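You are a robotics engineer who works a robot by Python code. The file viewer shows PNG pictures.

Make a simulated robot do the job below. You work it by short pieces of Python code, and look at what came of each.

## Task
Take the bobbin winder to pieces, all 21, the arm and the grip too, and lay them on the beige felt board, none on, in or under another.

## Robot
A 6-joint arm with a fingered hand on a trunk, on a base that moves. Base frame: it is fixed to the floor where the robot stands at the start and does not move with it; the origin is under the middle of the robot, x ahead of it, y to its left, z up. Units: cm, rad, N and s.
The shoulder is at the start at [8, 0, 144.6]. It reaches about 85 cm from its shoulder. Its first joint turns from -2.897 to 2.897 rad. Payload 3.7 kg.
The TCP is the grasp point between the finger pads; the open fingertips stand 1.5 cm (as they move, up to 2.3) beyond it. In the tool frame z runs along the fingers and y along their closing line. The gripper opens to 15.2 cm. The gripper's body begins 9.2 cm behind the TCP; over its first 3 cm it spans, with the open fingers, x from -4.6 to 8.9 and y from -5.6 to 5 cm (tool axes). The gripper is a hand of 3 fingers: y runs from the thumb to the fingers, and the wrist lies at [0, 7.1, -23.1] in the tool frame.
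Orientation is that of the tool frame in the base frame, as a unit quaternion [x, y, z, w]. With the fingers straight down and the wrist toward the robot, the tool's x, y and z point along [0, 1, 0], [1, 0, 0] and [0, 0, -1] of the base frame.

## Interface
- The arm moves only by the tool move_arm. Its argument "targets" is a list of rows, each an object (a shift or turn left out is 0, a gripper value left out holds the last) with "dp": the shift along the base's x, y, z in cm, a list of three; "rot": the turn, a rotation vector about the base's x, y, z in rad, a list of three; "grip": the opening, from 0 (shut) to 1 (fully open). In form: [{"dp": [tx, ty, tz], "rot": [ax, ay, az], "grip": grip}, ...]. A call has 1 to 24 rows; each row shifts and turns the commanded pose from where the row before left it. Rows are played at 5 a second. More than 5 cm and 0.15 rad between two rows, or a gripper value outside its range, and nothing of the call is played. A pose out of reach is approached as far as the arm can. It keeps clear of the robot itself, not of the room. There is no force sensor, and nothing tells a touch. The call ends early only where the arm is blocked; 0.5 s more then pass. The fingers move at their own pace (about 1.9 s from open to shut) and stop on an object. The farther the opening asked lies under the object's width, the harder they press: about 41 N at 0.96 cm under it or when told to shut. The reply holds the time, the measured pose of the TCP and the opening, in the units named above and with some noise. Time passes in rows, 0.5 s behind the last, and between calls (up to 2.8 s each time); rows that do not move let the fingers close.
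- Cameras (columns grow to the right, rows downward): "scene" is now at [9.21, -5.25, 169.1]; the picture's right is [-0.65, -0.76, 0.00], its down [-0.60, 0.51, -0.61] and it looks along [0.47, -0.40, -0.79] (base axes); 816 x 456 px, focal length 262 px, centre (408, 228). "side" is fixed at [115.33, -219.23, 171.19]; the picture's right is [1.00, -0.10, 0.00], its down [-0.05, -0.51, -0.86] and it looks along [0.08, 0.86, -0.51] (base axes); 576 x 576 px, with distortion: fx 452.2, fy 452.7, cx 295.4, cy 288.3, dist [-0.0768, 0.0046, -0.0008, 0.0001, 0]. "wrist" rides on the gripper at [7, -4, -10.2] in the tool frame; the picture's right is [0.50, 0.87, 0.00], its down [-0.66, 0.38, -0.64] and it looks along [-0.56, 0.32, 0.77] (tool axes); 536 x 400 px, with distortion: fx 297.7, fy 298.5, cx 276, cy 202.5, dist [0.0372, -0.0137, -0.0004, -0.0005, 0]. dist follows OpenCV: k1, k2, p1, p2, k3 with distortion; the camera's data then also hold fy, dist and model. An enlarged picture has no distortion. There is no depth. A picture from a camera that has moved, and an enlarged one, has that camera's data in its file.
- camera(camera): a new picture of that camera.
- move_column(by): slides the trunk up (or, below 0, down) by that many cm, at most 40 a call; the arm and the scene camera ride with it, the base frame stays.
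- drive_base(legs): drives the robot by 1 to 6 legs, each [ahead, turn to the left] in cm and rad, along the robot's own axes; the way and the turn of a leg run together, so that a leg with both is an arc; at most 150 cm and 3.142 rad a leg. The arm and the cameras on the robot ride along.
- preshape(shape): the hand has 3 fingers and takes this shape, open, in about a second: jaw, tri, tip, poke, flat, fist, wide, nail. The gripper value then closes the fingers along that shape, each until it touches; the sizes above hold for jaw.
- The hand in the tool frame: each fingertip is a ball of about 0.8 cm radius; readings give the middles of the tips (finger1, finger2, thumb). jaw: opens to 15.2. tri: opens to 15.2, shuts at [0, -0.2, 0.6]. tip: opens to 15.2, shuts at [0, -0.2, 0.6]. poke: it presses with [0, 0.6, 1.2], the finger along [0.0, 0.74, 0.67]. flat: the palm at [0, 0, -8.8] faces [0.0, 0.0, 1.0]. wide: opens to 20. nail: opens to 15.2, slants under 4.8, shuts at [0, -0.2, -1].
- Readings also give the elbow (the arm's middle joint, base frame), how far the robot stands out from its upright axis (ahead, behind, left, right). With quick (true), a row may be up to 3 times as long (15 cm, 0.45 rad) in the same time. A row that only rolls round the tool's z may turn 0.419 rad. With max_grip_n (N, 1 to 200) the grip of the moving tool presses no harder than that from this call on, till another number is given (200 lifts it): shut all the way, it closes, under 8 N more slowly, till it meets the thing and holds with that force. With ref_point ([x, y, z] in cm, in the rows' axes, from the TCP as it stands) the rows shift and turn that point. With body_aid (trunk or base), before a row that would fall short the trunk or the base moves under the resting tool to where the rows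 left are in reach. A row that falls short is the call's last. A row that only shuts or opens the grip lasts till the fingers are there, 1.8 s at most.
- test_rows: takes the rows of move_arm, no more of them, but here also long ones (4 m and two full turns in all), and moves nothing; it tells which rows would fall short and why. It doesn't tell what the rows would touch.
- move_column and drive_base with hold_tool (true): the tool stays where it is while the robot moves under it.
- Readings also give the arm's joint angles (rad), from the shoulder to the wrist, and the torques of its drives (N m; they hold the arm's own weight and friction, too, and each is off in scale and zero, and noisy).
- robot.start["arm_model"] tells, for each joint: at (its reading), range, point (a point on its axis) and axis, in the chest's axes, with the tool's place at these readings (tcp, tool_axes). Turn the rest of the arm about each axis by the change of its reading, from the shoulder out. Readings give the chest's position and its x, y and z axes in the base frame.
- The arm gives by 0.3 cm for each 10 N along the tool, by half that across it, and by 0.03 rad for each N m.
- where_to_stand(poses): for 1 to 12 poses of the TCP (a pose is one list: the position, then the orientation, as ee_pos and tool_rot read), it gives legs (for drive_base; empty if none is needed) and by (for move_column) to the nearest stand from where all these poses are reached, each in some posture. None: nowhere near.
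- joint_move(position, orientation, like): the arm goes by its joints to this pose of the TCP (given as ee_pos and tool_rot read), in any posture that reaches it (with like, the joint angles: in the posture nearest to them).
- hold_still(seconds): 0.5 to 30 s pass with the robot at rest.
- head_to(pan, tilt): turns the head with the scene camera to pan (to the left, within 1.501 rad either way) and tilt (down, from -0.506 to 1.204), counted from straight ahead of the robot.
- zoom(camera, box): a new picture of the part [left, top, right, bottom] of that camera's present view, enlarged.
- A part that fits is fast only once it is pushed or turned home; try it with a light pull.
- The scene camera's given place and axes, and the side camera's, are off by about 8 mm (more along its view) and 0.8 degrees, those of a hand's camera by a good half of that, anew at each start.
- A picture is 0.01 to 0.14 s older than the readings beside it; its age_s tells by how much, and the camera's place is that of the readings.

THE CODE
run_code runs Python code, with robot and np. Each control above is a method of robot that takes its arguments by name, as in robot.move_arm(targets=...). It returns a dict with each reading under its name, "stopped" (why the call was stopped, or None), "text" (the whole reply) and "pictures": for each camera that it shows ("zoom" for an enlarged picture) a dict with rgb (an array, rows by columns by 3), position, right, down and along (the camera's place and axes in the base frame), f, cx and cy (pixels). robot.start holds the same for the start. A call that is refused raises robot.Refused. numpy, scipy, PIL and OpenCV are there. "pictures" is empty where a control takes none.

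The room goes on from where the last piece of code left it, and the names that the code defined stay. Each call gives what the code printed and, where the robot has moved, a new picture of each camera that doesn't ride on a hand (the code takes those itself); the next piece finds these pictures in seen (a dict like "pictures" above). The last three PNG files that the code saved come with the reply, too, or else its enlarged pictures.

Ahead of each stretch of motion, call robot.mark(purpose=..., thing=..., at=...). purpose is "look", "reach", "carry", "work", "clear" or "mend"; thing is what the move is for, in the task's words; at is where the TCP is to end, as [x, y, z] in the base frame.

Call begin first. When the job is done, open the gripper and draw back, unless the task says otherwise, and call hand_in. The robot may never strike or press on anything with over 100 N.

Request:
begin()

```text
The code runs in /workdir/runs/start0.
t: 0.0
ee_pos: [53.09, -8.39, 92.22]
tool_rot: [0.707, 0.707, -0.001, 0.001]
width: 15.17
shape: jaw
fingertips: [[7.24, 4.19, 0.59], [-7.26, 4.2, 0.55], [-0.06, -8.41, 0.57]]
joint angles: [0.161, 0.867, 0.0, 0.454, -0.113, -2.011, -0.171]
joint torques: [0.25, 15.5, -0.68, 3.16, -0.1, -0.63, -0.19]
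elbow: [36.03, -4.51, 124.99]
trunk travel left (down, up): [-80.7, 3.3]
robot x, y, heading: [-0.17, 0.04, -0.001]
stands out: [65.6, 26.8, 30.4, 30.4]
chest position: [0.06, 0.05, 144.63]
chest axes: [[1.0, 0.0, 0.0], [0.0, 1.0, 0.0], [0.0, 0.0, 1.0]]
head pan, tilt: [-0.702, 0.913]
at 0 s; pictures: scene, side
```

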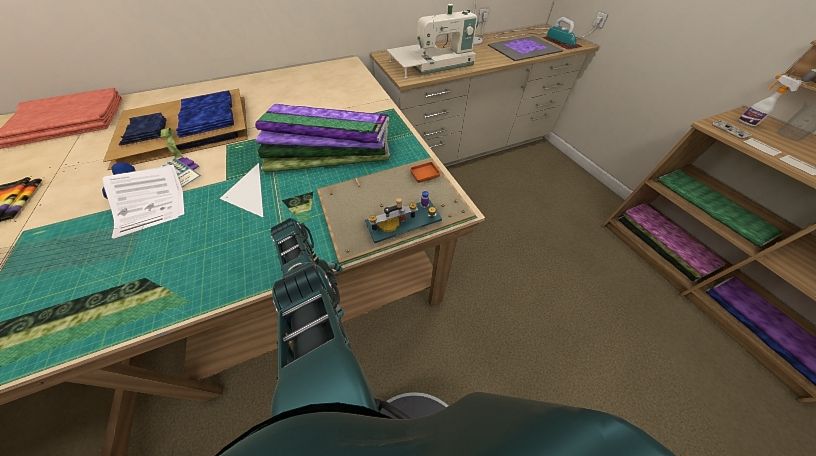

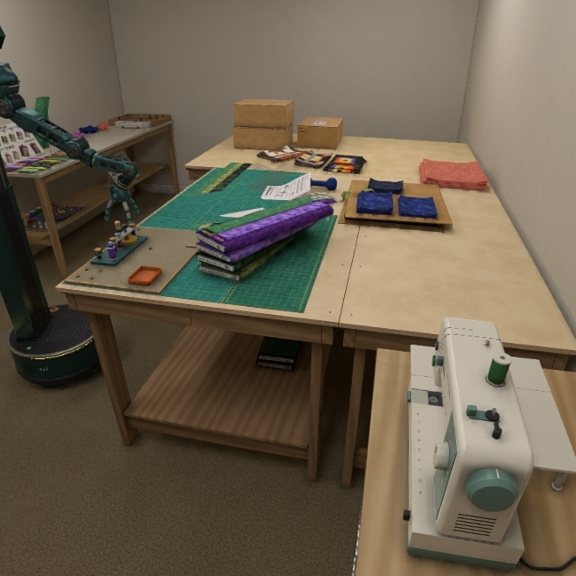

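```python
import numpy as np, json
from PIL import Image
print(robot.start.keys())
print({k:v for k,v in robot.start.items() if k not in ('pictures','text')})
def save(p,name):
    Image.fromarray(p['rgb']).save(name)
def meta(p): return {k:v for k,v in p.items() if k!='rgb'}
r=robot.zoom(camera='scene',box=[350,175,460,255]); z1=r['pictures']['zoom']; print(meta(z1),z1['rgb'].shape); save(z1,'a.png')
r=robot.zoom(camera='scene',box=[95,155,205,245]); z2=r['pictures']['zoom']; save(z2,'b.png')
r=robot.zoom(camera='side',box=[70,205,170,295]); z3=r['pictures']['zoom']; print(meta(z3));save(z3,'c.png')
```

```text
dict_keys(['stopped', 'text', 't', 'ee_pos', 'tool_rot', 'width', 'shape', 'fingertips', 'joint angles', 'joint torques', 'elbow', 'trunk travel left (down, up)', 'robot x, y, heading', 'stands out', 'chest position', 'chest axes', 'head pan, tilt', 'pictures', 'arm_model'])
{'stopped': None, 't': 0.0, 'ee_pos': [53.09, -8.39, 92.22], 'tool_rot': [0.707, 0.707, -0.001, 0.001], 'width': 15.17, 'shape': 'jaw', 'fingertips': [[7.24, 4.19, 0.59], [-7.26, 4.2, 0.55], [-0.06, -8.41, 0.57]], 'joint angles': [0.161, 0.867, 0.0, 0.454, -0.113, -2.011, -0.171], 'joint torques': [0.25, 15.5, -0.68, 3.16, -0.1, -0.63, -0.19], 'elbow': [36.03, -4.51, 124.99], 'trunk travel left (down, up)': [-80.7, 3.3], 'robot x, y, heading': [-0.17, 0.04, -0.001], 'stands out': [65.6, 26.8, 30.4, 30.4], 'chest position': [0.06, 0.05, 144.63], 'chest axes': [[1.0, 0.0, 0.0], [0.0, 1.0, 0.0], [0.0, 0.0, 1.0]], 'head pan, tilt': [-0.702, 0.913], 'arm_model': {'at': [0.1597, 0.86708, 0.0, 0.45361, -0.1131, -2.0101, -0.17104], 'range': [[-2.86234, 2.86234], [-1.15192, 2.16421], [0.0, 0.0], [0.03491, 2.56563], [-2.86234, 2.86234], [-2.00713, 0.95993], [-3.00197, 3.00197]], 'point': [[7.99, 0.0,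 9.83], [7.99, 0.0, 0.01], [15.7, -1.24, -6.62], [35.93, -4.5, -19.4], [43.08, -5.65, -24.87], [60.1, -8.39, -29.28], [55.6, -8.39, -34.64]], 'axis': [[0.0, 0.0, -1.0], [-0.1591, -0.9873, 0.0], [0.0, 0.0, 0.0], [-0.1591, -0.9873, 0.0], [0.9566, -0.1541, -0.2475], [-0.1305, -0.9854, 0.1094], [-0.6427, 0.0001, -0.7661]], 'slides': [False, False, False, False, False, False, False], 'tcp': [53.03, -8.39, -52.33], 'tool_axes': [[0.0, 1.0, 0.0001], [1.0, 0.0, 0.0001], [0.0001, 0.0001, -1.0]]}}
{'position': array([  9.21,  -5.25, 169.1 ]), 'right': array([-0.6459, -0.7634,  0.    ]), 'down': array([-0.6038,  0.5109, -0.6119]), 'along': array([ 0.4672, -0.3953, -0.7909]), 'f': 1496.4, 'cx': 425.1, 'cy': 302.1, 'age_s': 0.049} (456, 816, 3)
{'position': array([ 115.33, -219.23,  171.19]), 'right': array([ 0.9951, -0.0985,  0.    ]), 'down': array([-0.05  , -0.5052, -0.8615]), 'along': array([ 0.0849,  0.8573, -0.5077]), 'f': 2495.9, 'cx': 1272.1, 'cy': 503.3, 'age_s': 0.101}
at 0 s; pictures: a.png, b.png, c.png
```

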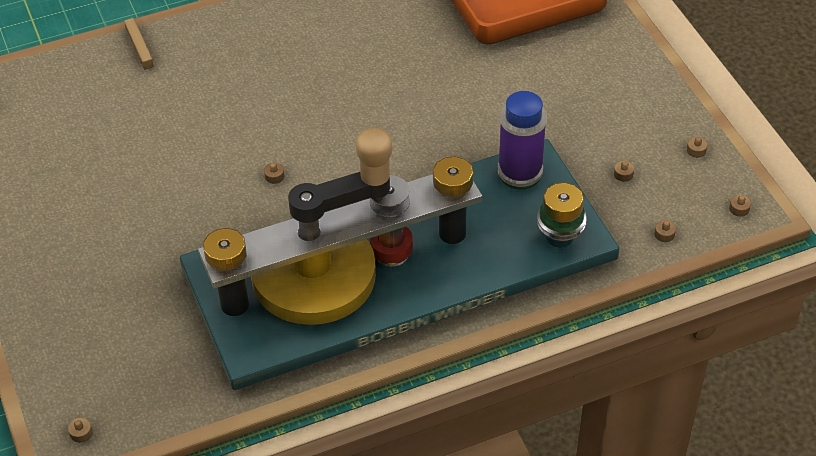

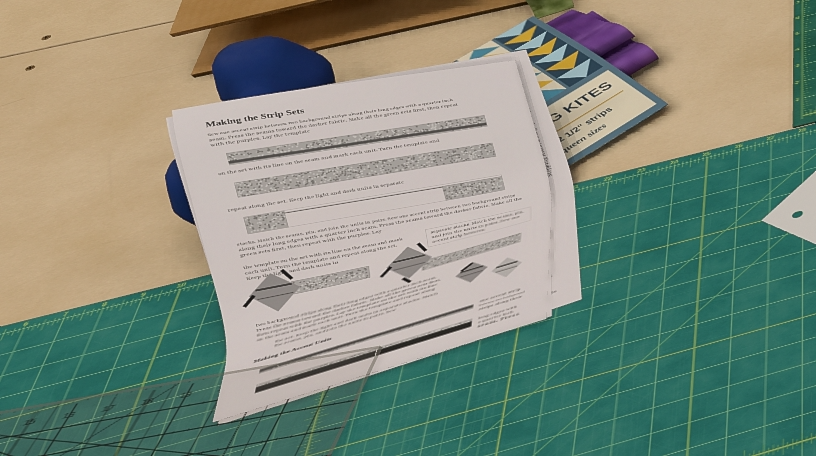

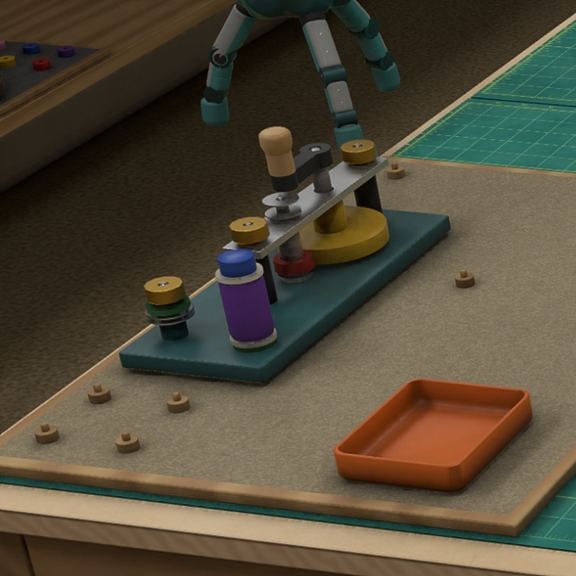

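```python
def zz(cam,box,name):
    r=robot.zoom(camera=cam,box=box); z=r['pictures']['zoom']; save(z,name); return z
zA=zz('scene',[305,150,490,270],'a.png')
zB=zz('scene',[365,195,415,240],'b.png')
zC=zz('scene',[405,186,450,226],'c.png')
```

```text
at 0 s; pictures: a.png, b.png, c.png
```

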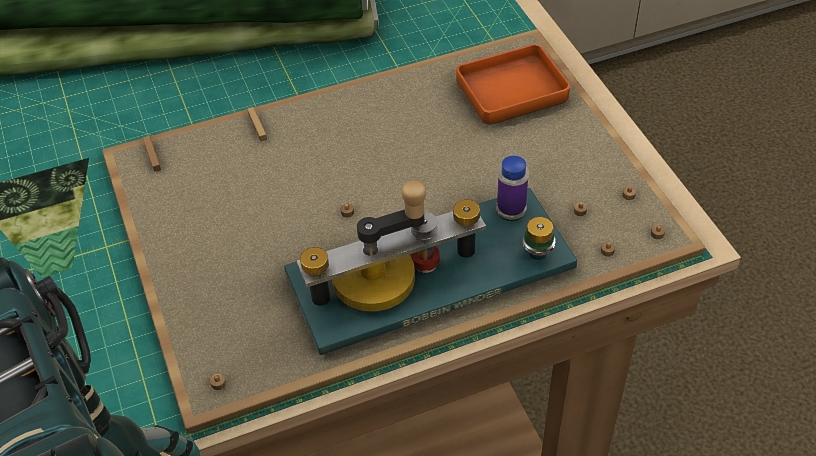

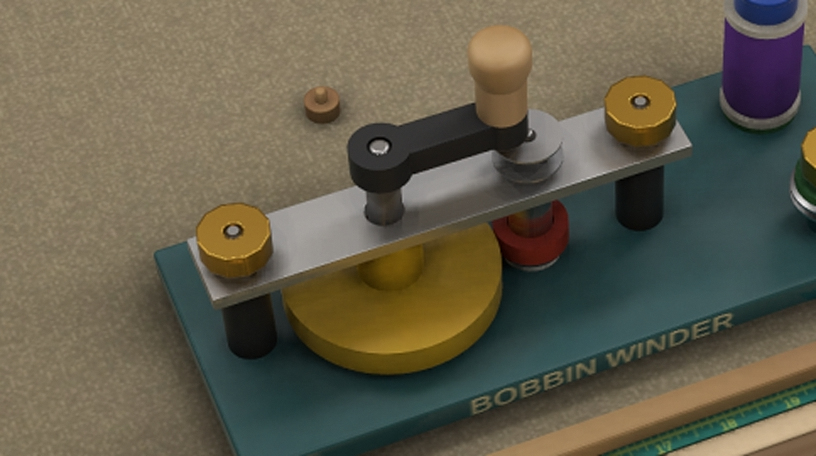

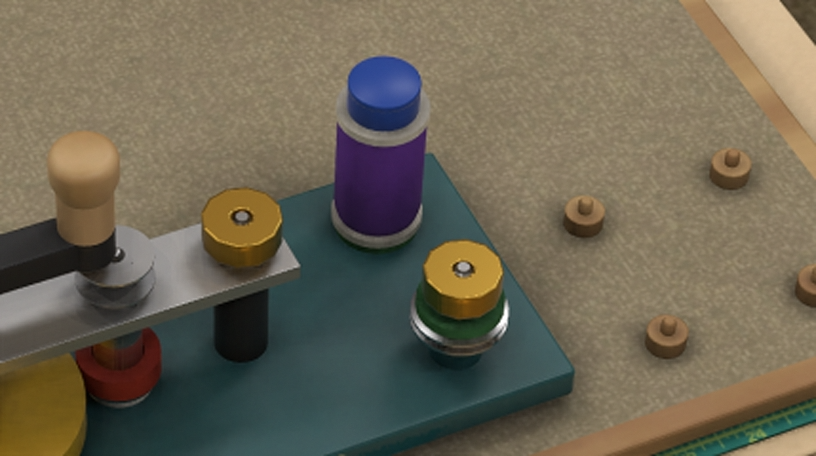

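```python
zD=zz('side',[88,238,122,272],'a.png')
zE=zz('side',[103,217,143,257],'b.png')
w=robot.camera(camera='wrist')['pictures']['wrist']; save(w,'c.png'); print(meta(w))
```

```text
{'position': array([ 49.19,  -1.52, 102.5 ]), 'right': array([8.658e-01, 5.003e-01, 4.000e-04]), 'down': array([ 0.3825, -0.6628,  0.6438]), 'along': array([ 0.3223, -0.5573, -0.7653]), 'f': 297.7, 'cx': 276.0, 'cy': 202.5, 'fy': 298.5, 'dist': array([ 0.0372, -0.0137, -0.0004, -0.0005,  0.    ]), 'model': 'radial', 'age_s': 0.028}
at 0 s; pictures: a.png, b.png, c.png
```

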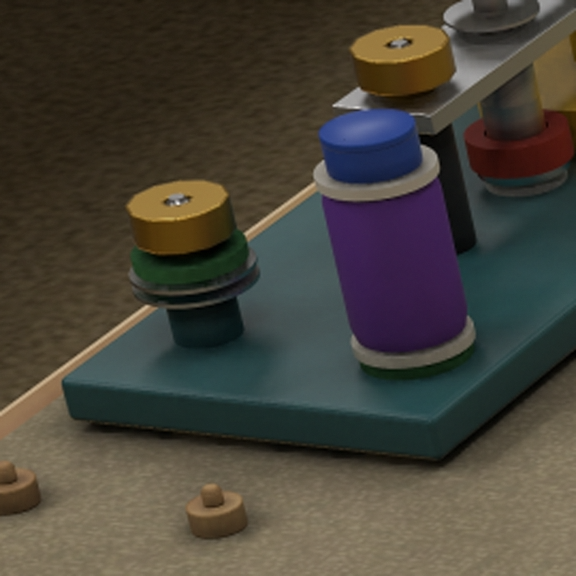

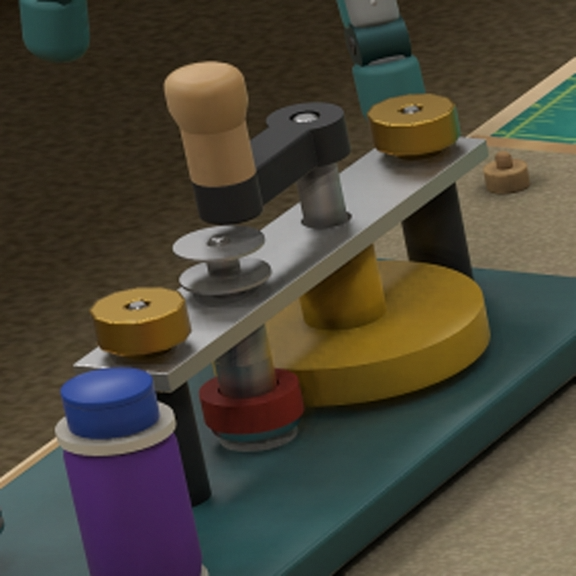

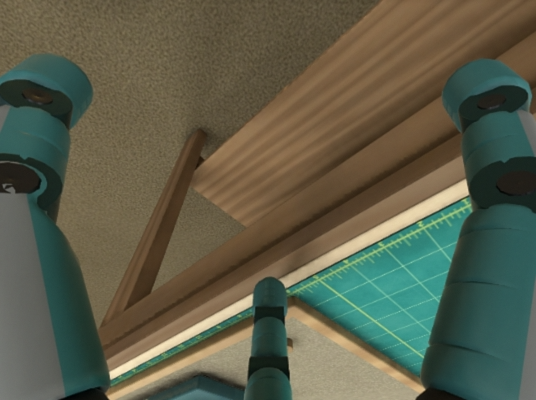

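```python
import cv2
from scipy.spatial.transform import Rotation as R
np.set_printoptions(precision=2,suppress=True,linewidth=150)
def ray(p,uv):
    fx=p['f'];fy=p.get('fy',fx)
    if 'dist' in p and p['dist'] is not None:
        K=np.array([[fx,0,p['cx']],[0,fy,p['cy']],[0,0,1.]])
        x,y=cv2.undistortPoints(np.array([[uv]],float),K,np.array(p['dist'],float))[0,0]
    else: x=(uv[0]-p['cx'])/fx;y=(uv[1]-p['cy'])/fy
    d=np.array(p['along'])+x*np.array(p['right'])+y*np.array(p['down'])
    return np.array(p['position'],float),d/np.linalg.norm(d)
def proj(p,X):
    v=np.atleast_2d(X)-np.array(p['position']);c=np.stack([v@p['right'],v@p['down'],v@p['along']],1)
    x=c[:,0]/c[:,2];y=c[:,1]/c[:,2]
    if 'dist' in p and p['dist'] is not None:
        k1,k2,p1,p2,k3=p['dist'];r2=x*x+y*y;g=1+k1*r2+k2*r2*r2+k3*r2**3
        x,y=x*g+2*p1*x*y+p2*(r2+2*x*x),y*g+p1*(r2+2*y*y)+2*p2*x*y
    return np.stack([p['cx']+p['f']*x,p['cy']+p.get('fy',p['f'])*y],1)
def tri(*obs):
    A=np.zeros((3,3));b=np.zeros(3);rs=[ray(p,uv) for p,uv in obs]
    for o,d in rs:
        M=np.eye(3)-np.outer(d,d);A+=M;b+=M@o
    X=np.linalg.solve(A,b)
    return X,np.array([np.linalg.norm(np.cross(X-o,d)) for o,d in rs])
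def onz(p,uv,z):
    o,d=ray(p,uv);return o+d*(z-o[2])/d[2]
print('nutL',tri((zB,(233,231)),(zE,(411,108))))
print('shaft',tri((zB,(379,147)),(zE,(305,119))))
print('nutR',tri((zB,(640,101)),(zE,(137,305))))
print('tens',tri((zC,(463,268)),(zD,(177,201))))
print('cap',tri((zC,(385,80)),(zD,(369,130))))
print('spindle',tri((zB,(530,135)),(zE,(219,240))))
print('grip',tri((zB,(500,45)),(zE,(206,75))))
print('base c1',tri((zC,(572,372)),(zD,(64,380))))
print('base c2',tri((zC,(432,155)),(zD,(440,425))))
print('peg',tri((zC,(586,201)),(zD,(211,488))))
print('peg',tri((zB,(321,90)),(z3,(464,272))))
print('board corner',tri((zA,(536,33)),(z3,(520,527))))
```

```text
nutL (array([ 63.07, -34.35,  97.65]), array([0.07, 0.07]))
shaft (array([ 61.47, -39.7 ,  99.56]), array([0.07, 0.07]))
nutR (array([ 58.51, -49.14,  97.83]), array([0.16, 0.16]))
tens (array([ 53.56, -54.41,  95.78]), array([0.24, 0.24]))
cap (array([ 59.64, -56.39,  98.5 ]), array([0.19, 0.19]))
spindle (array([ 59.78, -44.96,  97.94]), array([0.21, 0.21]))
grip (array([ 60.22, -44.15, 102.75]), array([0.16, 0.16]))
base c1 (array([ 50.3 , -56.67,  91.72]), array([0.31, 0.31]))
base c2 (array([ 60.84, -60.1 ,  91.57]), array([0.33, 0.33]))
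peg (array([ 55.72, -62.81,  91.43]), array([0.29, 0.29]))
peg (array([ 71.73, -44.  ,  91.06]), array([0.05, 0.05]))
board corner (array([ 81.2 , -80.45,  89.88]), array([0.26, 0.26]))
at 0 s; pictures: none, as the robot has not moved
```

```python
for n,uv in dict(farL=(104,151),farR=(536,33),nearR=(706,250),nearL=(187,432)).items(): print(n,onz(zA,uv,90.3))
print('table corner',onz(zA,(739,259),89.6),'edge',onz(zA,(203,454),89.6))
def topdown(p,z,x0,x1,y0,y1,s=12,O=None,A=None):
    # image: up = +x , left=+y
    xs=x1-np.arange(int((x1-x0)*s))/s; ys=y1-np.arange(int((y1-y0)*s))/s
    X,Y=np.meshgrid(xs,ys,indexing='ij')
    P=np.stack([X.ravel(),Y.ravel(),np.full(X.size,z)],1)
    if O is not None: P=O+P@A.T
    uv=proj(p,P).astype(np.float32)
    return cv2.remap(p['rgb'],uv[:,0].reshape(X.shape),uv[:,1].reshape(X.shape),cv2.INTER_CUBIC)
Image.fromarray(topdown(zA,90.3,40,105,-90,-10)).save('a.png')
am=robot.start['arm_model']
Q0=np.array(am['at']);PT=np.array(am['point']);AX=np.array(am['axis']);RG=np.array(am['range'])
TCP0=np.array(am['tcp']);TA=np.array(am['tool_axes']).T
JI=[0,1,3,4,5,6]
def rotm(a,t):
    a=a/np.linalg.norm(a);K=np.array([[0,-a[2],a[1]],[a[2],0,-a[0]],[-a[1],a[0],0]]);return np.eye(3)+np.sin(t)*K+(1-np.cos(t))*K@K
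def fk(q,full=False):
    Rm=np.eye(3);t=np.zeros(3);pts=[];axs=[]
    for i in JI:
        pts.append(Rm@PT[i]+t);axs.append(Rm@AX[i])
        Ri=rotm(AX[i],q[i]-Q0[i]);t=t+Rm@(PT[i]-Ri@PT[i]);Rm=Rm@Ri
    if full: return Rm@TCP0+t,Rm@TA,np.array(pts),np.array(axs)
    return Rm@TCP0+t,Rm@TA
def ik(p,Rt,q,n=60,lim=True):
    q=np.array(q,float)
    for _ in range(n):
        x,Rm,pts,axs=fk(q,True)
        e=np.r_[p-x,20*R.from_matrix(Rt@Rm.T).as_rotvec()]
        if np.linalg.norm(e)<0.01: return q,0.
        J=np.r_[np.cross(axs,x-pts).T,20*axs.T]
        dq=J.T@np.linalg.solve(J@J.T+0.3*np.eye(6),e)
        m=np.abs(dq).max()
        if m>0.4:dq*=0.4/m
        q[JI]+=dq
        if lim:q=np.clip(q,RG[:,0],RG[:,1])
    return q,np.linalg.norm(e)
def Rdown(psi):
    # psi: heading of the tool's y in the base frame
    y=np.array([np.cos(psi),np.sin(psi),0]);z=np.array([0,0,-1.]);return np.stack([np.cross(y,z),y,z],1)
print(Rdown(0))
x,Rm,pts,axs=fk(np.zeros(7),True);print(x,Rm,pts,axs)
print(robot.start['text'])
```

```text
farL [ 96.56 -28.45  90.3 ]
farR [ 80.53 -80.08  90.3 ]
nearR [ 43.13 -68.97  90.3 ]
nearL [ 59.16 -16.63  90.3 ]
table corner [ 40.41 -71.22  89.6 ] edge [ 56.72 -16.64  89.6 ]
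[[-0.  1.  0.]
 [ 1.  0.  0.]
 [ 0.  0. -1.]]
[ 17.39   0.01 -82.49] [[-0.    0.77  0.64]
 [ 1.    0.    0.  ]
 [ 0.    0.64 -0.77]] [[  7.99   0.     9.83]
 [  7.99   0.     0.01]
 [ 11.5    0.   -34.13]
 [  8.     0.   -42.5 ]
 [  7.99   0.01 -60.29]
 [  7.99   0.01 -67.29]] [[ 0.  0. -1.]
 [-0. -1.  0.]
 [-0. -1.  0.]
 [ 0.  0. -1.]
 [-0. -1.  0.]
 [ 0.  0. -1.]]
t: 0.0
ee_pos: [53.09, -8.39, 92.22]
tool_rot: [0.707, 0.707, -0.001, 0.001]
width: 15.17
shape: jaw
fingertips: [[7.24, 4.19, 0.59], [-7.26, 4.2, 0.55], [-0.06, -8.41, 0.57]]
joint angles: [0.161, 0.867, 0.0, 0.454, -0.113, -2.011, -0.171]
joint torques: [0.25, 15.5, -0.68, 3.16, -0.1, -0.63, -0.19]
elbow: [36.03, -4.51, 124.99]
trunk travel left (down, up): [-80.7, 3.3]
robot x, y, heading: [-0.17, 0.04, -0.001]
stands out: [65.6, 26.8, 30.4, 30.4]
chest position: [0.06, 0.05, 144.63]
chest axes: [[1.0, 0.0, 0.0], [0.0, 1.0, 0.0], [0.0, 0.0, 1.0]]
head pan, tilt: [-0.702, 0.913]
at 0 s; pictures: a.png
```

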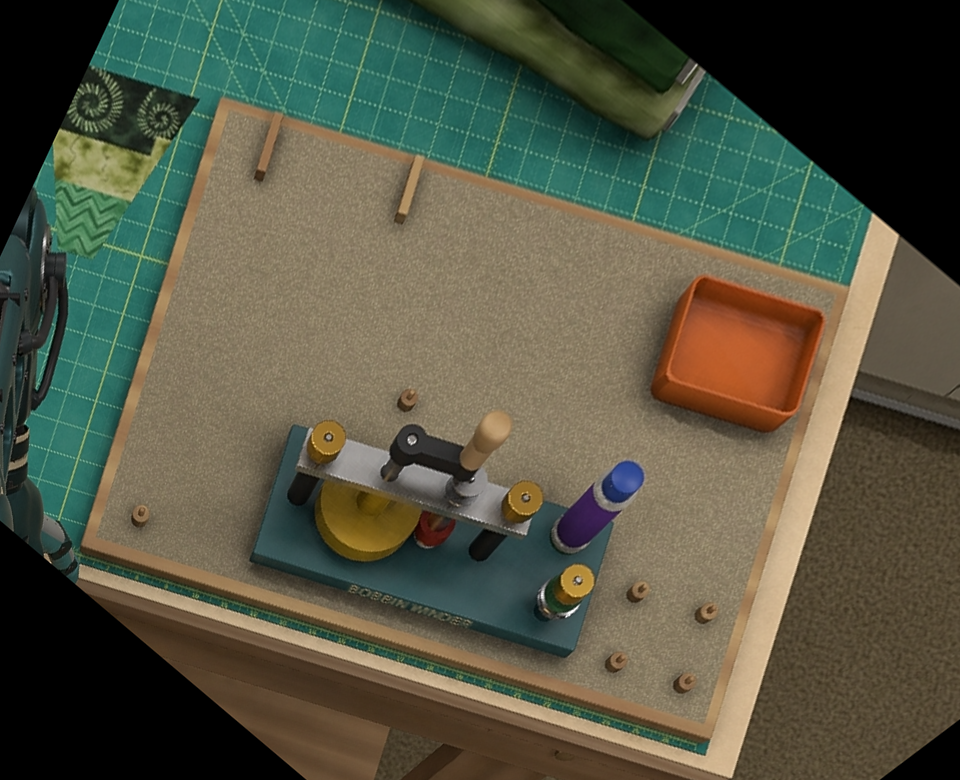

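```python
def ik_all(p,Rt):
    # analytic: chest frame
    W=p+Rt@np.array([0,7.07,-23.05])
    v=W-np.array([7.99,0,0]);sols=[]
    L1=np.hypot(3.5,34.13);a1=np.arctan2(3.5,34.13);L2=np.hypot(3.5,26.16);a2=np.arctan2(-3.5,26.16)
    D=np.linalg.norm(v);c=(D*D-L1*L1-L2*L2)/(2*L1*L2)
    if abs(c)>1:return sols
    g=np.arccos(c);q4=g+a1-a2
    for s in(1,-1):
        q1=-np.arctan2(s*v[1],s*v[0]);r=s*np.hypot(v[0],v[1])
        q2=np.arctan2(r,-v[2])-np.arctan2(L2*np.sin(g),L1+L2*np.cos(g))-a1
        R3=rotm(np.array([0,0,-1.]),q1)@rotm(np.array([0,-1.,0]),q2+q4)
        M=R3.T@Rt@RZ0.T
        e=R.from_matrix(M).as_euler('ZYZ')
        for (a,b,cc) in (e,(e[0]+np.pi,-e[1],e[2]+np.pi)):
            wr=lambda t:(t+np.pi)%(2*np.pi)-np.pi
            q=np.array([q1,q2,0,q4,wr(-a),-b,wr(-cc)]);sols.append(q)
    return sols
RZ0=fk(np.zeros(7))[1]
def marg(q): return np.min(np.minimum(q-RG[:,0],RG[:,1]-q)[JI])
print(ik_all(TCP0,TA))
import warnings;warnings.filterwarnings('ignore')
for h in (35,40,45,50,55):
  for d in (30,35,40,45,50,55,60):
    rows=[]
    for k in (0,1):
        s=''
        for ps in np.arange(-180,180,10):
            S=ik_all(np.array([8+d,0,-h]),Rdown(np.radians(ps)))
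            S=[q for q in S[:2] if (q[5]<0)==(k==0) and marg(q)>0.02]
            s+='#' if S else '.'
        rows.append(s)
    print(h,d,*rows)
```

```text
[array([ 0.16,  0.87,  0.  ,  0.45, -0.11, -2.01, -0.17]), array([0.16, 0.87, 0.  , 0.45, 3.03, 2.01, 2.97]), array([-2.98, -1.26,  0.  ,  0.45,  3.04, -1.5 , -0.12]), array([-2.98, -1.26,  0.  ,  0.45, -0.1 ,  1.5 ,  3.03])]
35 30 ..#...............................#. ....................................
35 35 ..##.............................##. ....................................
35 40 ..####.........................####. ....................................
35 45 ..#####.......................#####. ....................................
35 50 ..#######...................#######. ....................................
35 55 .##########...............########## ....................................
35 60 .########...................######## ....................................
40 30 ..####.........................####. ....................................
40 35 ..#####.......................#####. ....................................
40 40 ..######.....................######. ....................................
40 45 .########...................######## ....................................
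40 50 .#########.................######### ....................................
40 55 .###########.............########### ....................................
40 60 .#######.....................####### ....................................
45 30 .#######.....................####### ....................................
45 35 .#######.....................####### ....................................
45 40 .########...................######## ....................................
45 45 .#########.................######### ....................................
45 50 .###########.............########### ....................................
45 55 .#########.................######### ....................................
45 60 .#####.........................##### ....................................
50 30 .########...................######## ....................................
50 35 .#########.................######### ....................................
50 40 .#########.................######### ....................................
50 45 .###########.............########### ....................................
50 50 .############...........############ ....................................
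50 55 .########...................######## ....................................
50 60 .###.............................### ..##.............................##.
55 30 .##########...............########## ....................................
55 35 .##########...............########## ....................................
55 40 .###########.............########### ....................................
55 45 .###############.....############### ....................................
55 50 .#########.................######### ....................................
55 55 .#####.........................##### ..##.............................##.
55 60 .................................... ....................................
at 0 s; pictures: none, as the robot has not moved
```

```python
def rng(d,h,m=0.02):
    ok=[ps for ps in np.arange(0,181,2) if any(q[5]<0 and marg(q)>m for q in ik_all(np.array([8+d,0,-h]),Rdown(np.radians(ps)))[:2])]
    return (ok[0],ok[-1]) if ok else None
for h in (49.7,52,56,50,45,40):
    print(h,[(d,rng(d,h)) for d in (36,40,43,46,49,52,55,58,61,64)])
r=robot.where_to_stand(poses=[[63.07,-34.35,98]+list(R.from_matrix(Rdown(np.radians(100))).as_quat()),[53.56,-54.41,96]+list(R.from_matrix(Rdown(np.radians(100))).as_quat())]);print(r['text'])
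zz('scene',[300,225,520,350],'a.png');zz('side',[0,230,200,430],'b.png')
```

```text
49.7 [(36, (np.int64(88), np.int64(172))), (40, (np.int64(82), np.int64(172))), (43, (np.int64(76), np.int64(172))), (46, (np.int64(66), np.int64(172))), (49, (np.int64(42), np.int64(172))), (52, (np.int64(74), np.int64(172))), (55, (np.int64(98), np.int64(172))), (58, (np.int64(124), np.int64(172))), (61, (np.int64(158), np.int64(174))), (64, None)]
52 [(36, (np.int64(82), np.int64(172))), (40, (np.int64(76), np.int64(172))), (43, (np.int64(68), np.int64(172))), (46, (np.int64(50), np.int64(172))), (49, (np.int64(56), np.int64(172))), (52, (np.int64(84), np.int64(172))), (55, (np.int64(108), np.int64(172))), (58, (np.int64(134), np.int64(174))), (61, None), (64, None)]
56 [(36, (np.int64(70), np.int64(172))), (40, (np.int64(58), np.int64(172))), (43, (np.int64(34), np.int64(172))), (46, (np.int64(50), np.int64(172))), (49, (np.int64(78), np.int64(172))), (52, (np.int64(104), np.int64(174))), (55, (np.int64(128), np.int64(174))), (58, (np.int64(176), np.int64(176))), (61, None), (64, None)]
50 [(36, (np.int64(88), np.int64(172))), (40, (np.int64(82), np.int64(172))), (43, (np.int64(76), np.int64(172))), (46, (np.int64(66), np.int64(172))), (49, (np.int64(44), np.int64(172))), (52, (np.int64(74), np.int64(172))), (55, (np.int64(100), np.int64(172))), (58, (np.int64(124), np.int64(172))), (61, (np.int64(162), np.int64(174))), (64, None)]
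45 [(36, (np.int64(102), np.int64(170))), (40, (np.int64(96), np.int64(170))), (43, (np.int64(90), np.int64(170))), (46, (np.int64(84), np.int64(170))), (49, (np.int64(74), np.int64(170))), (52, (np.int64(54), np.int64(170))), (55, (np.int64(82), np.int64(172))), (58, (np.int64(106), np.int64(172))), (61, (np.int64(132), np.int64(172))), (64, None)]
40 [(36, (np.int64(116), np.int64(168))), (40, (np.int64(110), np.int64(168))), (43, (np.int64(104), np.int64(168))), (46, (np.int64(98), np.int64(170))), (49, (np.int64(90), np.int64(170))), (52, (np.int64(78), np.int64(170))), (55, (np.int64(66), np.int64(170))), (58, (np.int64(92), np.int64(170))), (61, (np.int64(116), np.int64(172))), (64, (np.int64(146), np.int64(172)))]
legs: [[0.0, -0.785], [21.21, 0.0], [0.0, 0.785]]
by: -10.0
at 0 s; pictures: scene, side, a.png, b.png
```

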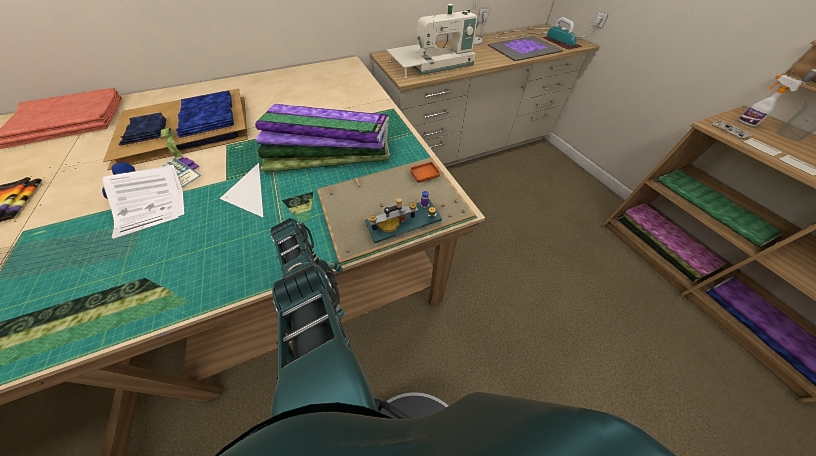

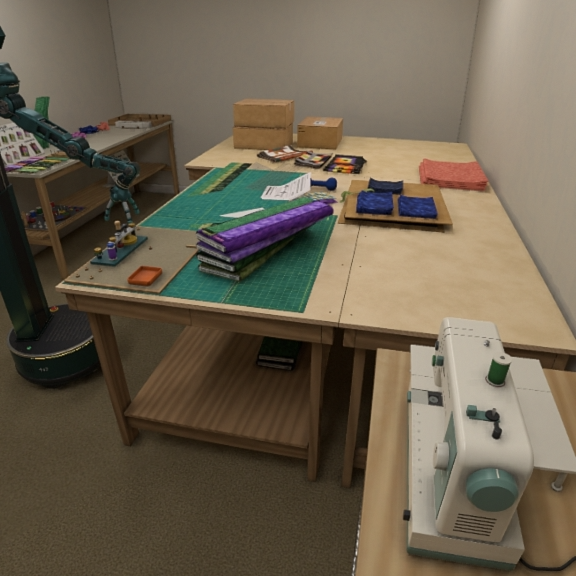

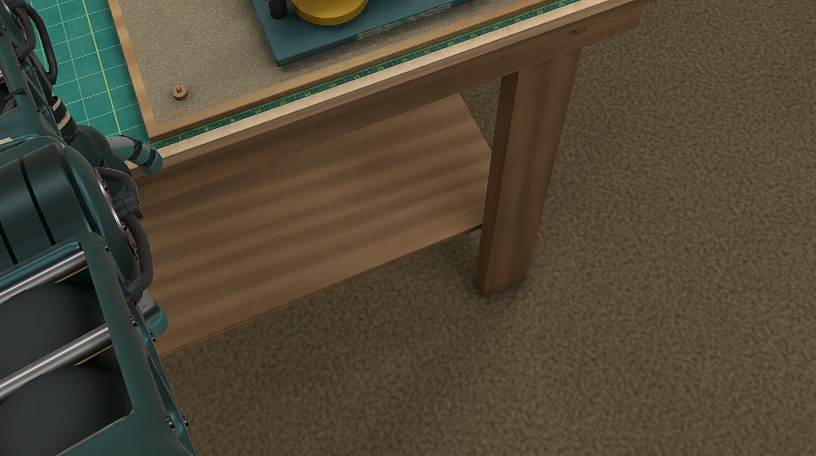

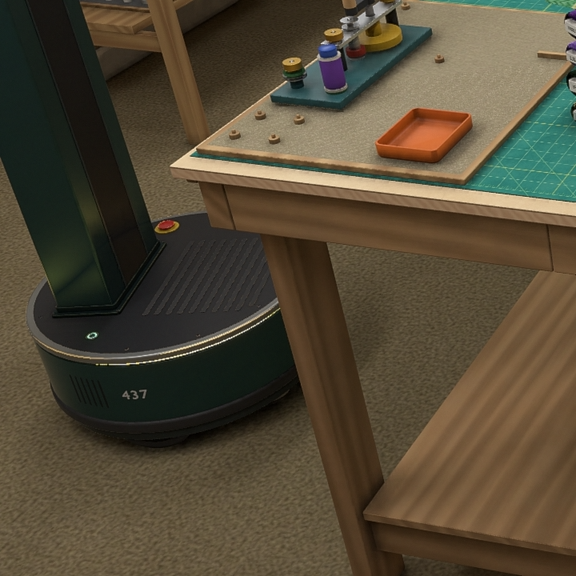

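```python
ST=dict(robot.start)
def upd(r):
    global ST
    ST=dict(ST);ST.update({k:v for k,v in r.items() if k!='pictures'})
    if r.get('stopped'):print('STOPPED',r['stopped'])
    return r
def show():
    Rm=R.from_quat(ST['tool_rot']).as_matrix()
    print('t',ST['t'],'ee',ST['ee_pos'],'psi %.1f'%np.degrees(np.arctan2(Rm[1,1],Rm[0,1])),'z',Rm[:,2].round(3).tolist(),'w',ST['width'],'q',ST['joint angles'],'chest',ST['chest position'],'tips',ST['fingertips'])
def rows_from(poses,grips=None,start=None):
    p0,R0=start;rows=[]
    for i,(p,Rm) in enumerate(poses):
        row=dict(dp=[float(v) for v in p-p0],rot=[float(v) for v in R.from_matrix(Rm@R0.T).as_rotvec()])
        if grips is not None and grips[i] is not None: row['grip']=float(grips[i])
        rows.append(row);p0,R0=p,Rm
    return rows
qs=np.array(ST['joint angles'])
ch=np.array([0,0,147.6])
pT=np.array([50,-6,112.]);RT=Rdown(np.radians(140))
qT=[q for q in ik_all(pT-ch,RT) if marg(q)>0 and q[5]<0][0];print(qT)
N=21;poses=[]
for s in np.linspace(0,1,N+1)[1:]:
    x,Rm=fk(qs+(qT-qs)*s);x=x+ch;poses.append((x,Rm))
    tips=x+np.array(ST['fingertips'])@Rm.T
    print(round(s,2),x,Rm[:,2],tips[:,2].min().round(1))
```

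```text
[ 0.04  0.41  0.    2.01 -0.42 -1.81 -2.71]
0.05 [54.41 -7.63 95.61] [ 0.05  0.05 -1.  ] 94.5
0.1 [55.63 -6.8  96.08] [ 0.1   0.11 -0.99] 94.5
0.14 [56.64 -5.97 96.67] [ 0.13  0.16 -0.98] 94.6
0.19 [57.45 -5.17 97.36] [ 0.16  0.21 -0.96] 94.8
0.24 [58.05 -4.41 98.12] [ 0.18  0.26 -0.95] 95.2
0.29 [58.45 -3.71 98.94] [ 0.19  0.3  -0.94] 95.6
0.33 [58.66 -3.08 99.79] [ 0.18  0.34 -0.92] 96.1
0.38 [ 58.68  -2.53 100.65] [ 0.18  0.37 -0.91] 96.8
0.43 [ 58.54  -2.08 101.53] [ 0.16  0.39 -0.91] 97.5
0.48 [ 58.25  -1.74 102.39] [ 0.14  0.4  -0.9 ] 98.3
0.52 [ 57.83  -1.52 103.25] [ 0.12  0.41 -0.9 ] 99.1
0.57 [ 57.29  -1.42 104.09] [ 0.1   0.41 -0.91] 100.1
0.62 [ 56.66  -1.45 104.92] [ 0.08  0.39 -0.92] 101.1
0.67 [ 55.96  -1.61 105.74] [ 0.05  0.37 -0.93] 102.2
0.71 [ 55.2   -1.9  106.56] [ 0.03  0.34 -0.94] 103.3
0.76 [ 54.39  -2.31 107.38] [ 0.02  0.3  -0.95] 104.5
0.81 [ 53.55  -2.84 108.22] [ 0.    0.26 -0.97] 105.8
0.86 [ 52.69  -3.49 109.09] [-0.01  0.2  -0.98] 107.1
0.9 [ 51.82  -4.24 110.  ] [-0.01  0.14 -0.99] 108.5
0.95 [ 50.93  -5.08 110.97] [-0.01  0.07 -1.  ] 109.9
1.0 [ 50.03  -6.   112.  ] [ 0. -0. -1.] 111.4
at 0 s; pictures: none, as the robot has not moved
```

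```python
robot.mark(purpose='reach',thing='bobbin winder',at=[48,-58,112])
r=upd(robot.move_column(by=3.0));show()
p0=np.array(ST['ee_pos']);R0=R.from_quat(ST['tool_rot']).as_matrix()
N=22;poses=[]
for s in np.linspace(0,1,N+1)[1:]:
    x,Rm=fk(qs+(qT-qs)*s);poses.append((x+ch,Rm))
rows=rows_from(poses,[1-0.7*(i+1)/N for i in range(N)],(p0,R0))
print(max(np.linalg.norm(x['rot']) for x in rows))
print(robot.test_rows(targets=rows)['text'])
r=upd(robot.move_arm(targets=rows));show();print(r['text'])
```

```text
t 1.1 ee [52.98, -8.35, 95.21] psi 0.0 z [0.0, -0.003, -1.0] w 15.17 q [0.159, 0.864, 0.0, 0.463, -0.113, -2.016, -0.171] chest [-0.01, -0.1, 147.63] tips [[7.24, 4.19, 0.59], [-7.26, 4.2, 0.55], [-0.06, -8.41, 0.57]]
0.12433244944894499
every row is in reach
fingertips at the last pose, as now bent (base frame): [[42.2, -8.9, 111.5], [51.6, 2.3, 111.4], [56.5, -11.4, 111.5]]
t 5.9 ee [49.99, -6.06, 112.01] psi 139.9 z [-0.002, -0.005, -1.0] w 4.58 q [0.037, 0.412, 0.0, 2.011, -0.424, -1.817, -2.716] chest [-0.06, -0.11, 147.63] tips [[2.64, 1.46, 0.61], [-2.62, 1.51, 0.46], [0.01, -3.15, 0.63]]
t: 5.9
ee_pos: [49.99, -6.06, 112.01]
tool_rot: [-0.422, 0.907, -0.002, -0.002]
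width: 4.58
shape: jaw
fingertips: [[2.64, 1.46, 0.61], [-2.62, 1.51, 0.46], [0.01, -3.15, 0.63]]
joint angles: [0.037, 0.412, 0.0, 2.011, -0.424, -1.817, -2.716]
joint torques: [0.28, 11.65, -0.76, 3.32, -0.33, 0.38, -0.16]
elbow: [24.72, -0.71, 117.8]
joints allow a turn about the tool's z of: [0.524, -0.349]
trunk travel left (down, up): [-83.7, 0.3]
robot x, y, heading: [-0.17, 0.04, -0.001]
stands out: [56.3, 26.8, 30.4, 30.4]
chest position: [-0.06, -0.11, 147.63]
chest axes: [[1.0, 0.0, 0.0002], [0.0, 1.0, 0.0001], [-0.0002, -0.0001, 1.0]]
head pan, tilt: [-0.702, 0.913]
at 6 s; pictures: scene, side
```

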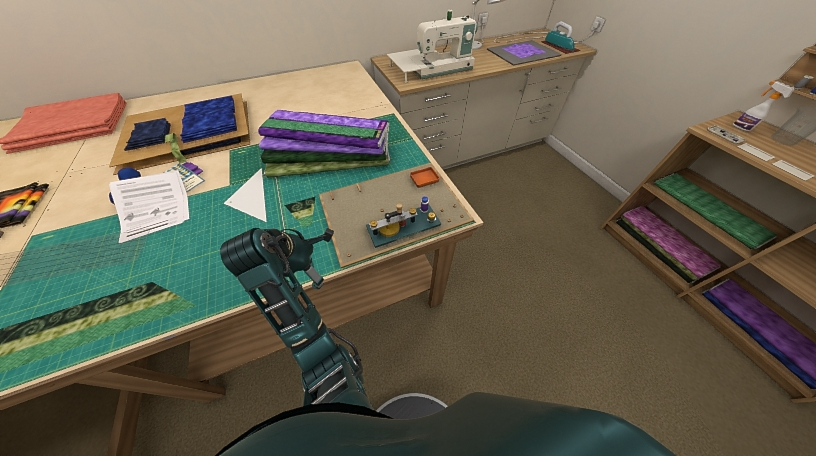

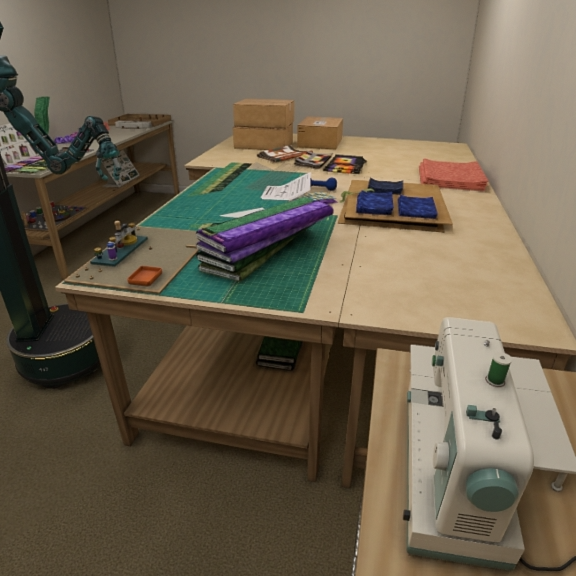

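```python
zh1=zz('side',[70,105,160,195],'a.png');zh2=zz('scene',[210,215,350,300],'b.png')
w0=robot.camera(camera='wrist')['pictures']['wrist']; save(w0,'c.png');print(meta(w0));ST0w=dict(ST)
```

```text
{'position': array([ 48.64, -14.01, 122.46]), 'right': array([-0.98,  0.17,  0.  ]), 'down': array([0.14, 0.76, 0.64]), 'along': array([ 0.11,  0.63, -0.77]), 'f': 297.7, 'cx': 276.0, 'cy': 202.5, 'fy': 298.5, 'dist': array([ 0.04, -0.01, -0.  , -0.  ,  0.  ]), 'model': 'radial', 'age_s': 0.047}
at 6 s; pictures: a.png, b.png, c.png
```

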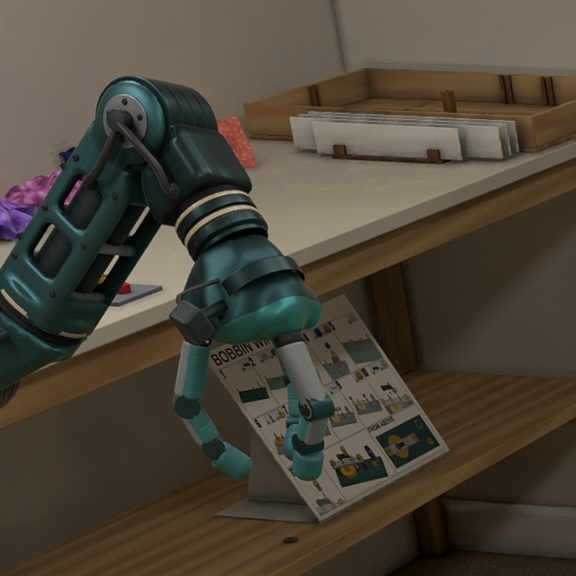

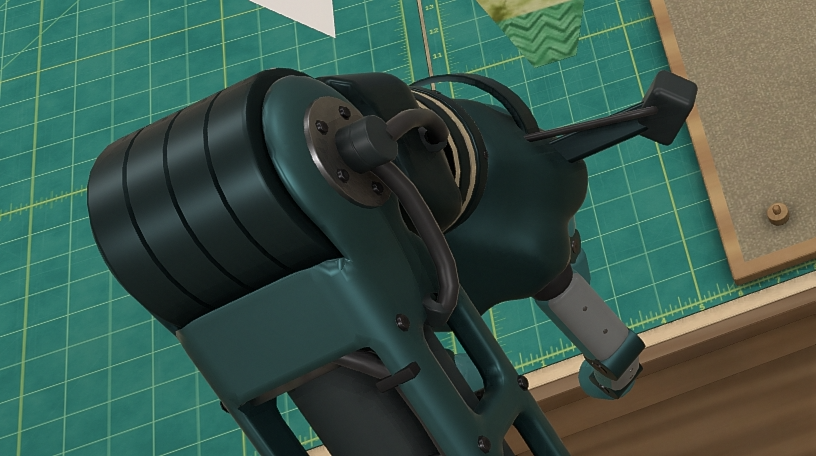

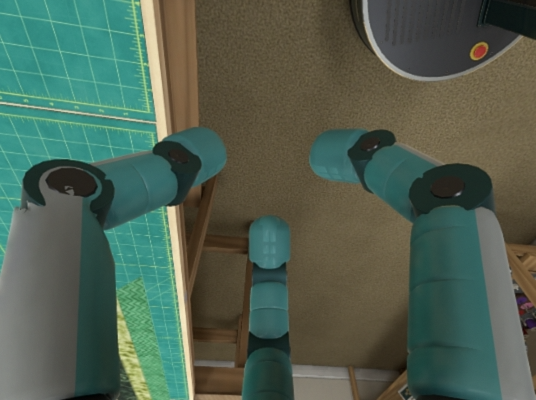

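```python
for uv in [(318,522),(450,447),(215,516)]: print(onz(zh1,uv,89.6),onz(zh1,uv,20))
zz('side',[98,146,146,194],'a.png')
```

```text
[37.13 44.75 89.6 ] [-29.59 269.93  20.  ]
[44.77 69.18 89.6 ] [-15.43 315.2   20.  ]
[26.73 47.65 89.6 ] [-48.85 275.31  20.  ]
at 6 s; pictures: a.png
```

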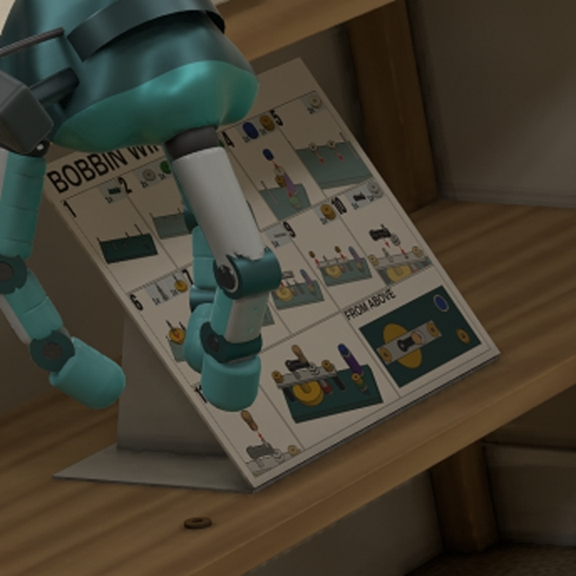

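```python
robot.mark(purpose='look',thing='bobbin winder card',at=ST['ee_pos'])
r=upd(robot.head_to(pan=1.3,tilt=0.55));print(r['text'])
```

```text
t: 8.2
ee_pos: [50.0, -6.06, 112.01]
tool_rot: [-0.422, 0.907, -0.002, -0.002]
width: 4.61
shape: jaw
fingertips: [[2.7, 1.46, 0.62], [-2.61, 1.5, 0.56], [0.01, -3.15, 0.63]]
joint angles: [0.038, 0.412, 0.0, 2.012, -0.424, -1.817, -2.716]
joint torques: [0.34, 11.1, -0.63, 3.4, -0.29, 0.46, -0.18]
elbow: [24.72, -0.71, 117.8]
trunk travel left (down, up): [-83.7, 0.3]
robot x, y, heading: [-0.17, 0.04, -0.001]
stands out: [56.3, 26.8, 30.4, 30.4]
chest position: [-0.02, -0.1, 147.63]
chest axes: [[1.0, 0.0, 0.0], [0.0, 1.0, 0.0], [0.0, 0.0, 1.0]]
head pan, tilt: [1.302, 0.55]
at 8 s; pictures: scene, side
```

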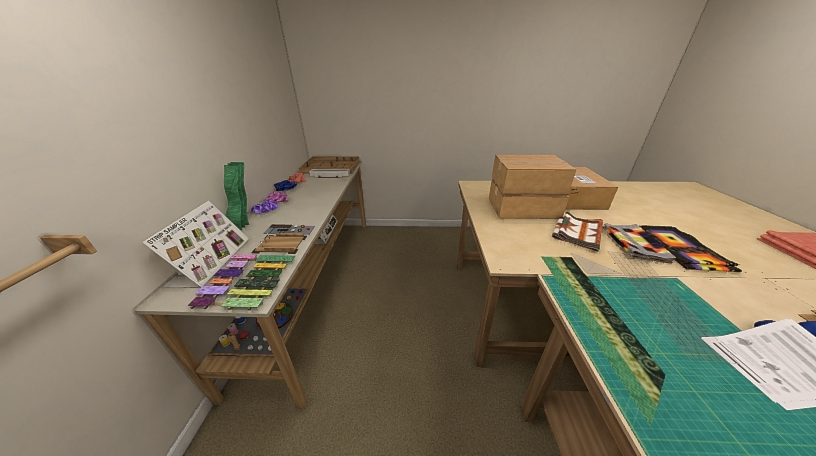

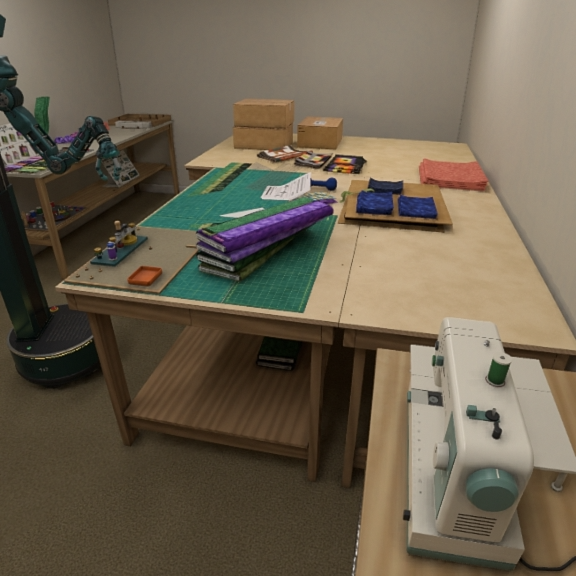

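```python
zz('scene',[308,208,348,250],'a.png')
robot.mark(purpose='reach',thing='bobbin winder',at=[46,-63,112])
r=upd(robot.drive_base(legs=[[0,-1.2],[28,0.4]]));print(r['text'])
r=upd(robot.head_to(pan=0.5,tilt=1.0))
zc=zz('side',[98,146,146,194],'b.png')
```

```text
t: 13.7
ee_pos: [45.02, -64.29, 111.86]
tool_rot: [-0.03, 1.0, -0.001, -0.003]
width: 4.61
shape: jaw
fingertips: [[2.7, 1.46, 0.62], [-2.61, 1.5, 0.56], [0.01, -3.15, 0.63]]
joint angles: [0.038, 0.412, 0.0, 2.012, -0.424, -1.817, -2.716]
joint torques: [0.19, 11.29, -0.75, 3.26, -0.32, 0.41, -0.22]
elbow: [31.3, -42.29, 117.55]
trunk travel left (down, up): [-83.6, 0.4]
robot x, y, heading: [14.76, -23.64, -0.813]
stands out: [56.4, 26.8, 30.4, 30.4]
chest position: [15.08, -23.66, 147.51]
chest axes: [[0.6881, -0.7256, -0.0013], [0.7256, 0.6881, -0.0003], [0.0011, -0.0007, 1.0]]
head pan, tilt: [1.302, 0.55]
at 15 s; pictures: scene, side, a.png, b.png
```

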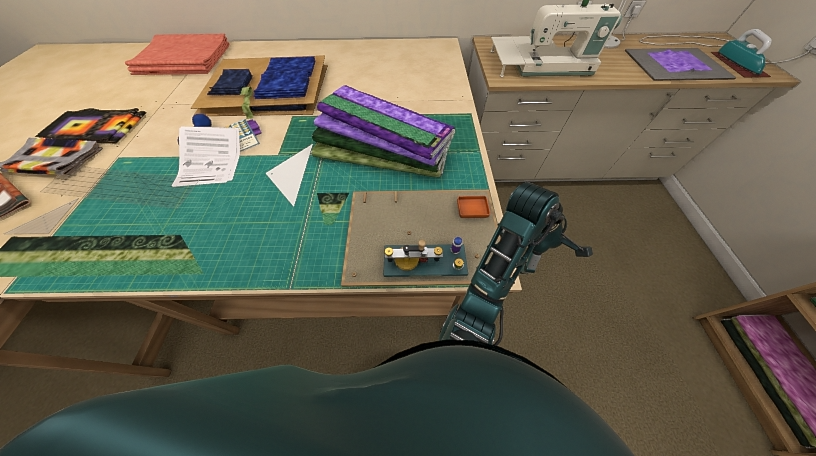

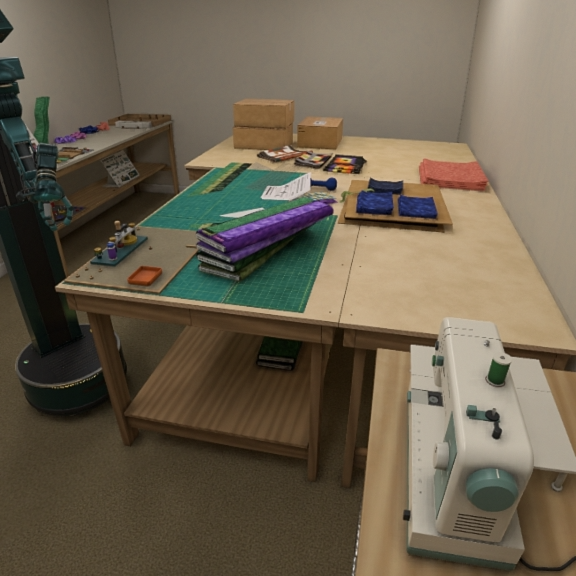

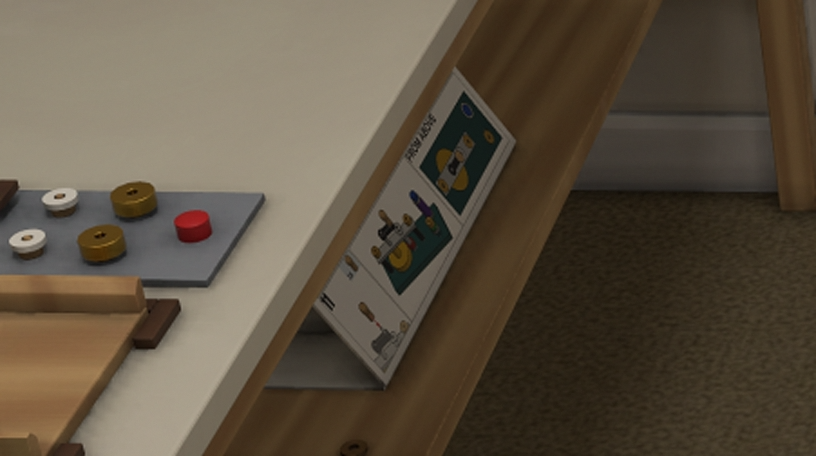

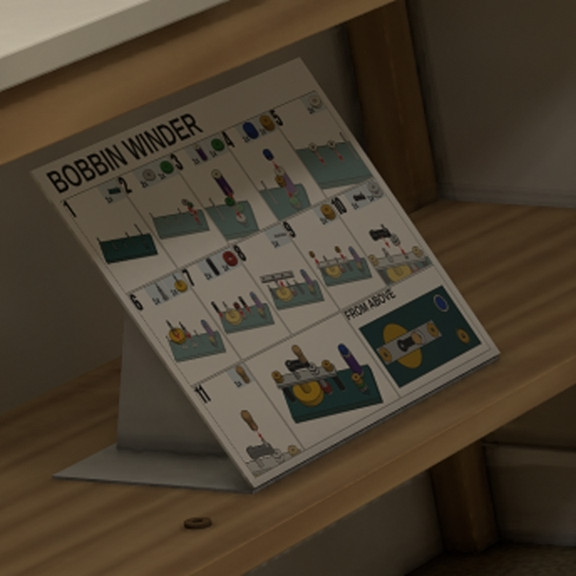

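```python
ims=[robot.zoom(camera='side',box=[98,146,146,194])['pictures']['zoom']['rgb'].astype(np.float32) for _ in range(6)]
im=np.mean(ims,0)
H=cv2.getPerspectiveTransform(np.float32([[31,169],[301,58],[498,354],[251,487]]),np.float32([[0,0],[1400,0],[1400,1000],[0,1000]]))
o=cv2.warpPerspective(im,H,(1400,1000),flags=cv2.INTER_CUBIC);o=np.clip(o*2.1,0,255).astype(np.uint8)
Image.fromarray(o).save('a.png')
zS=zz('scene',[375,228,475,284],'b.png');zS2=zz('scene',[335,182,510,292],'c.png');print(meta(zS));show()
```

```text
{'position': array([ 24.02, -28.18, 171.35]), 'right': array([-0.31, -0.95,  0.  ]), 'down': array([-0.8 ,  0.26, -0.54]), 'along': array([ 0.51, -0.17, -0.84]), 'f': 2137.6, 'cx': 269.6, 'cy': 0.0, 'age_s': 0.03}
t 15.2 ee [44.88, -64.11, 112.12] psi 93.4 z [-0.006, -0.002, -1.0] w 4.61 q [0.038, 0.412, 0.0, 2.012, -0.424, -1.817, -2.716] chest [14.93, -23.71, 147.6] tips [[2.7, 1.46, 0.62], [-2.61, 1.5, 0.56], [0.01, -3.15, 0.63]]
at 15 s; pictures: a.png, b.png, c.png
```

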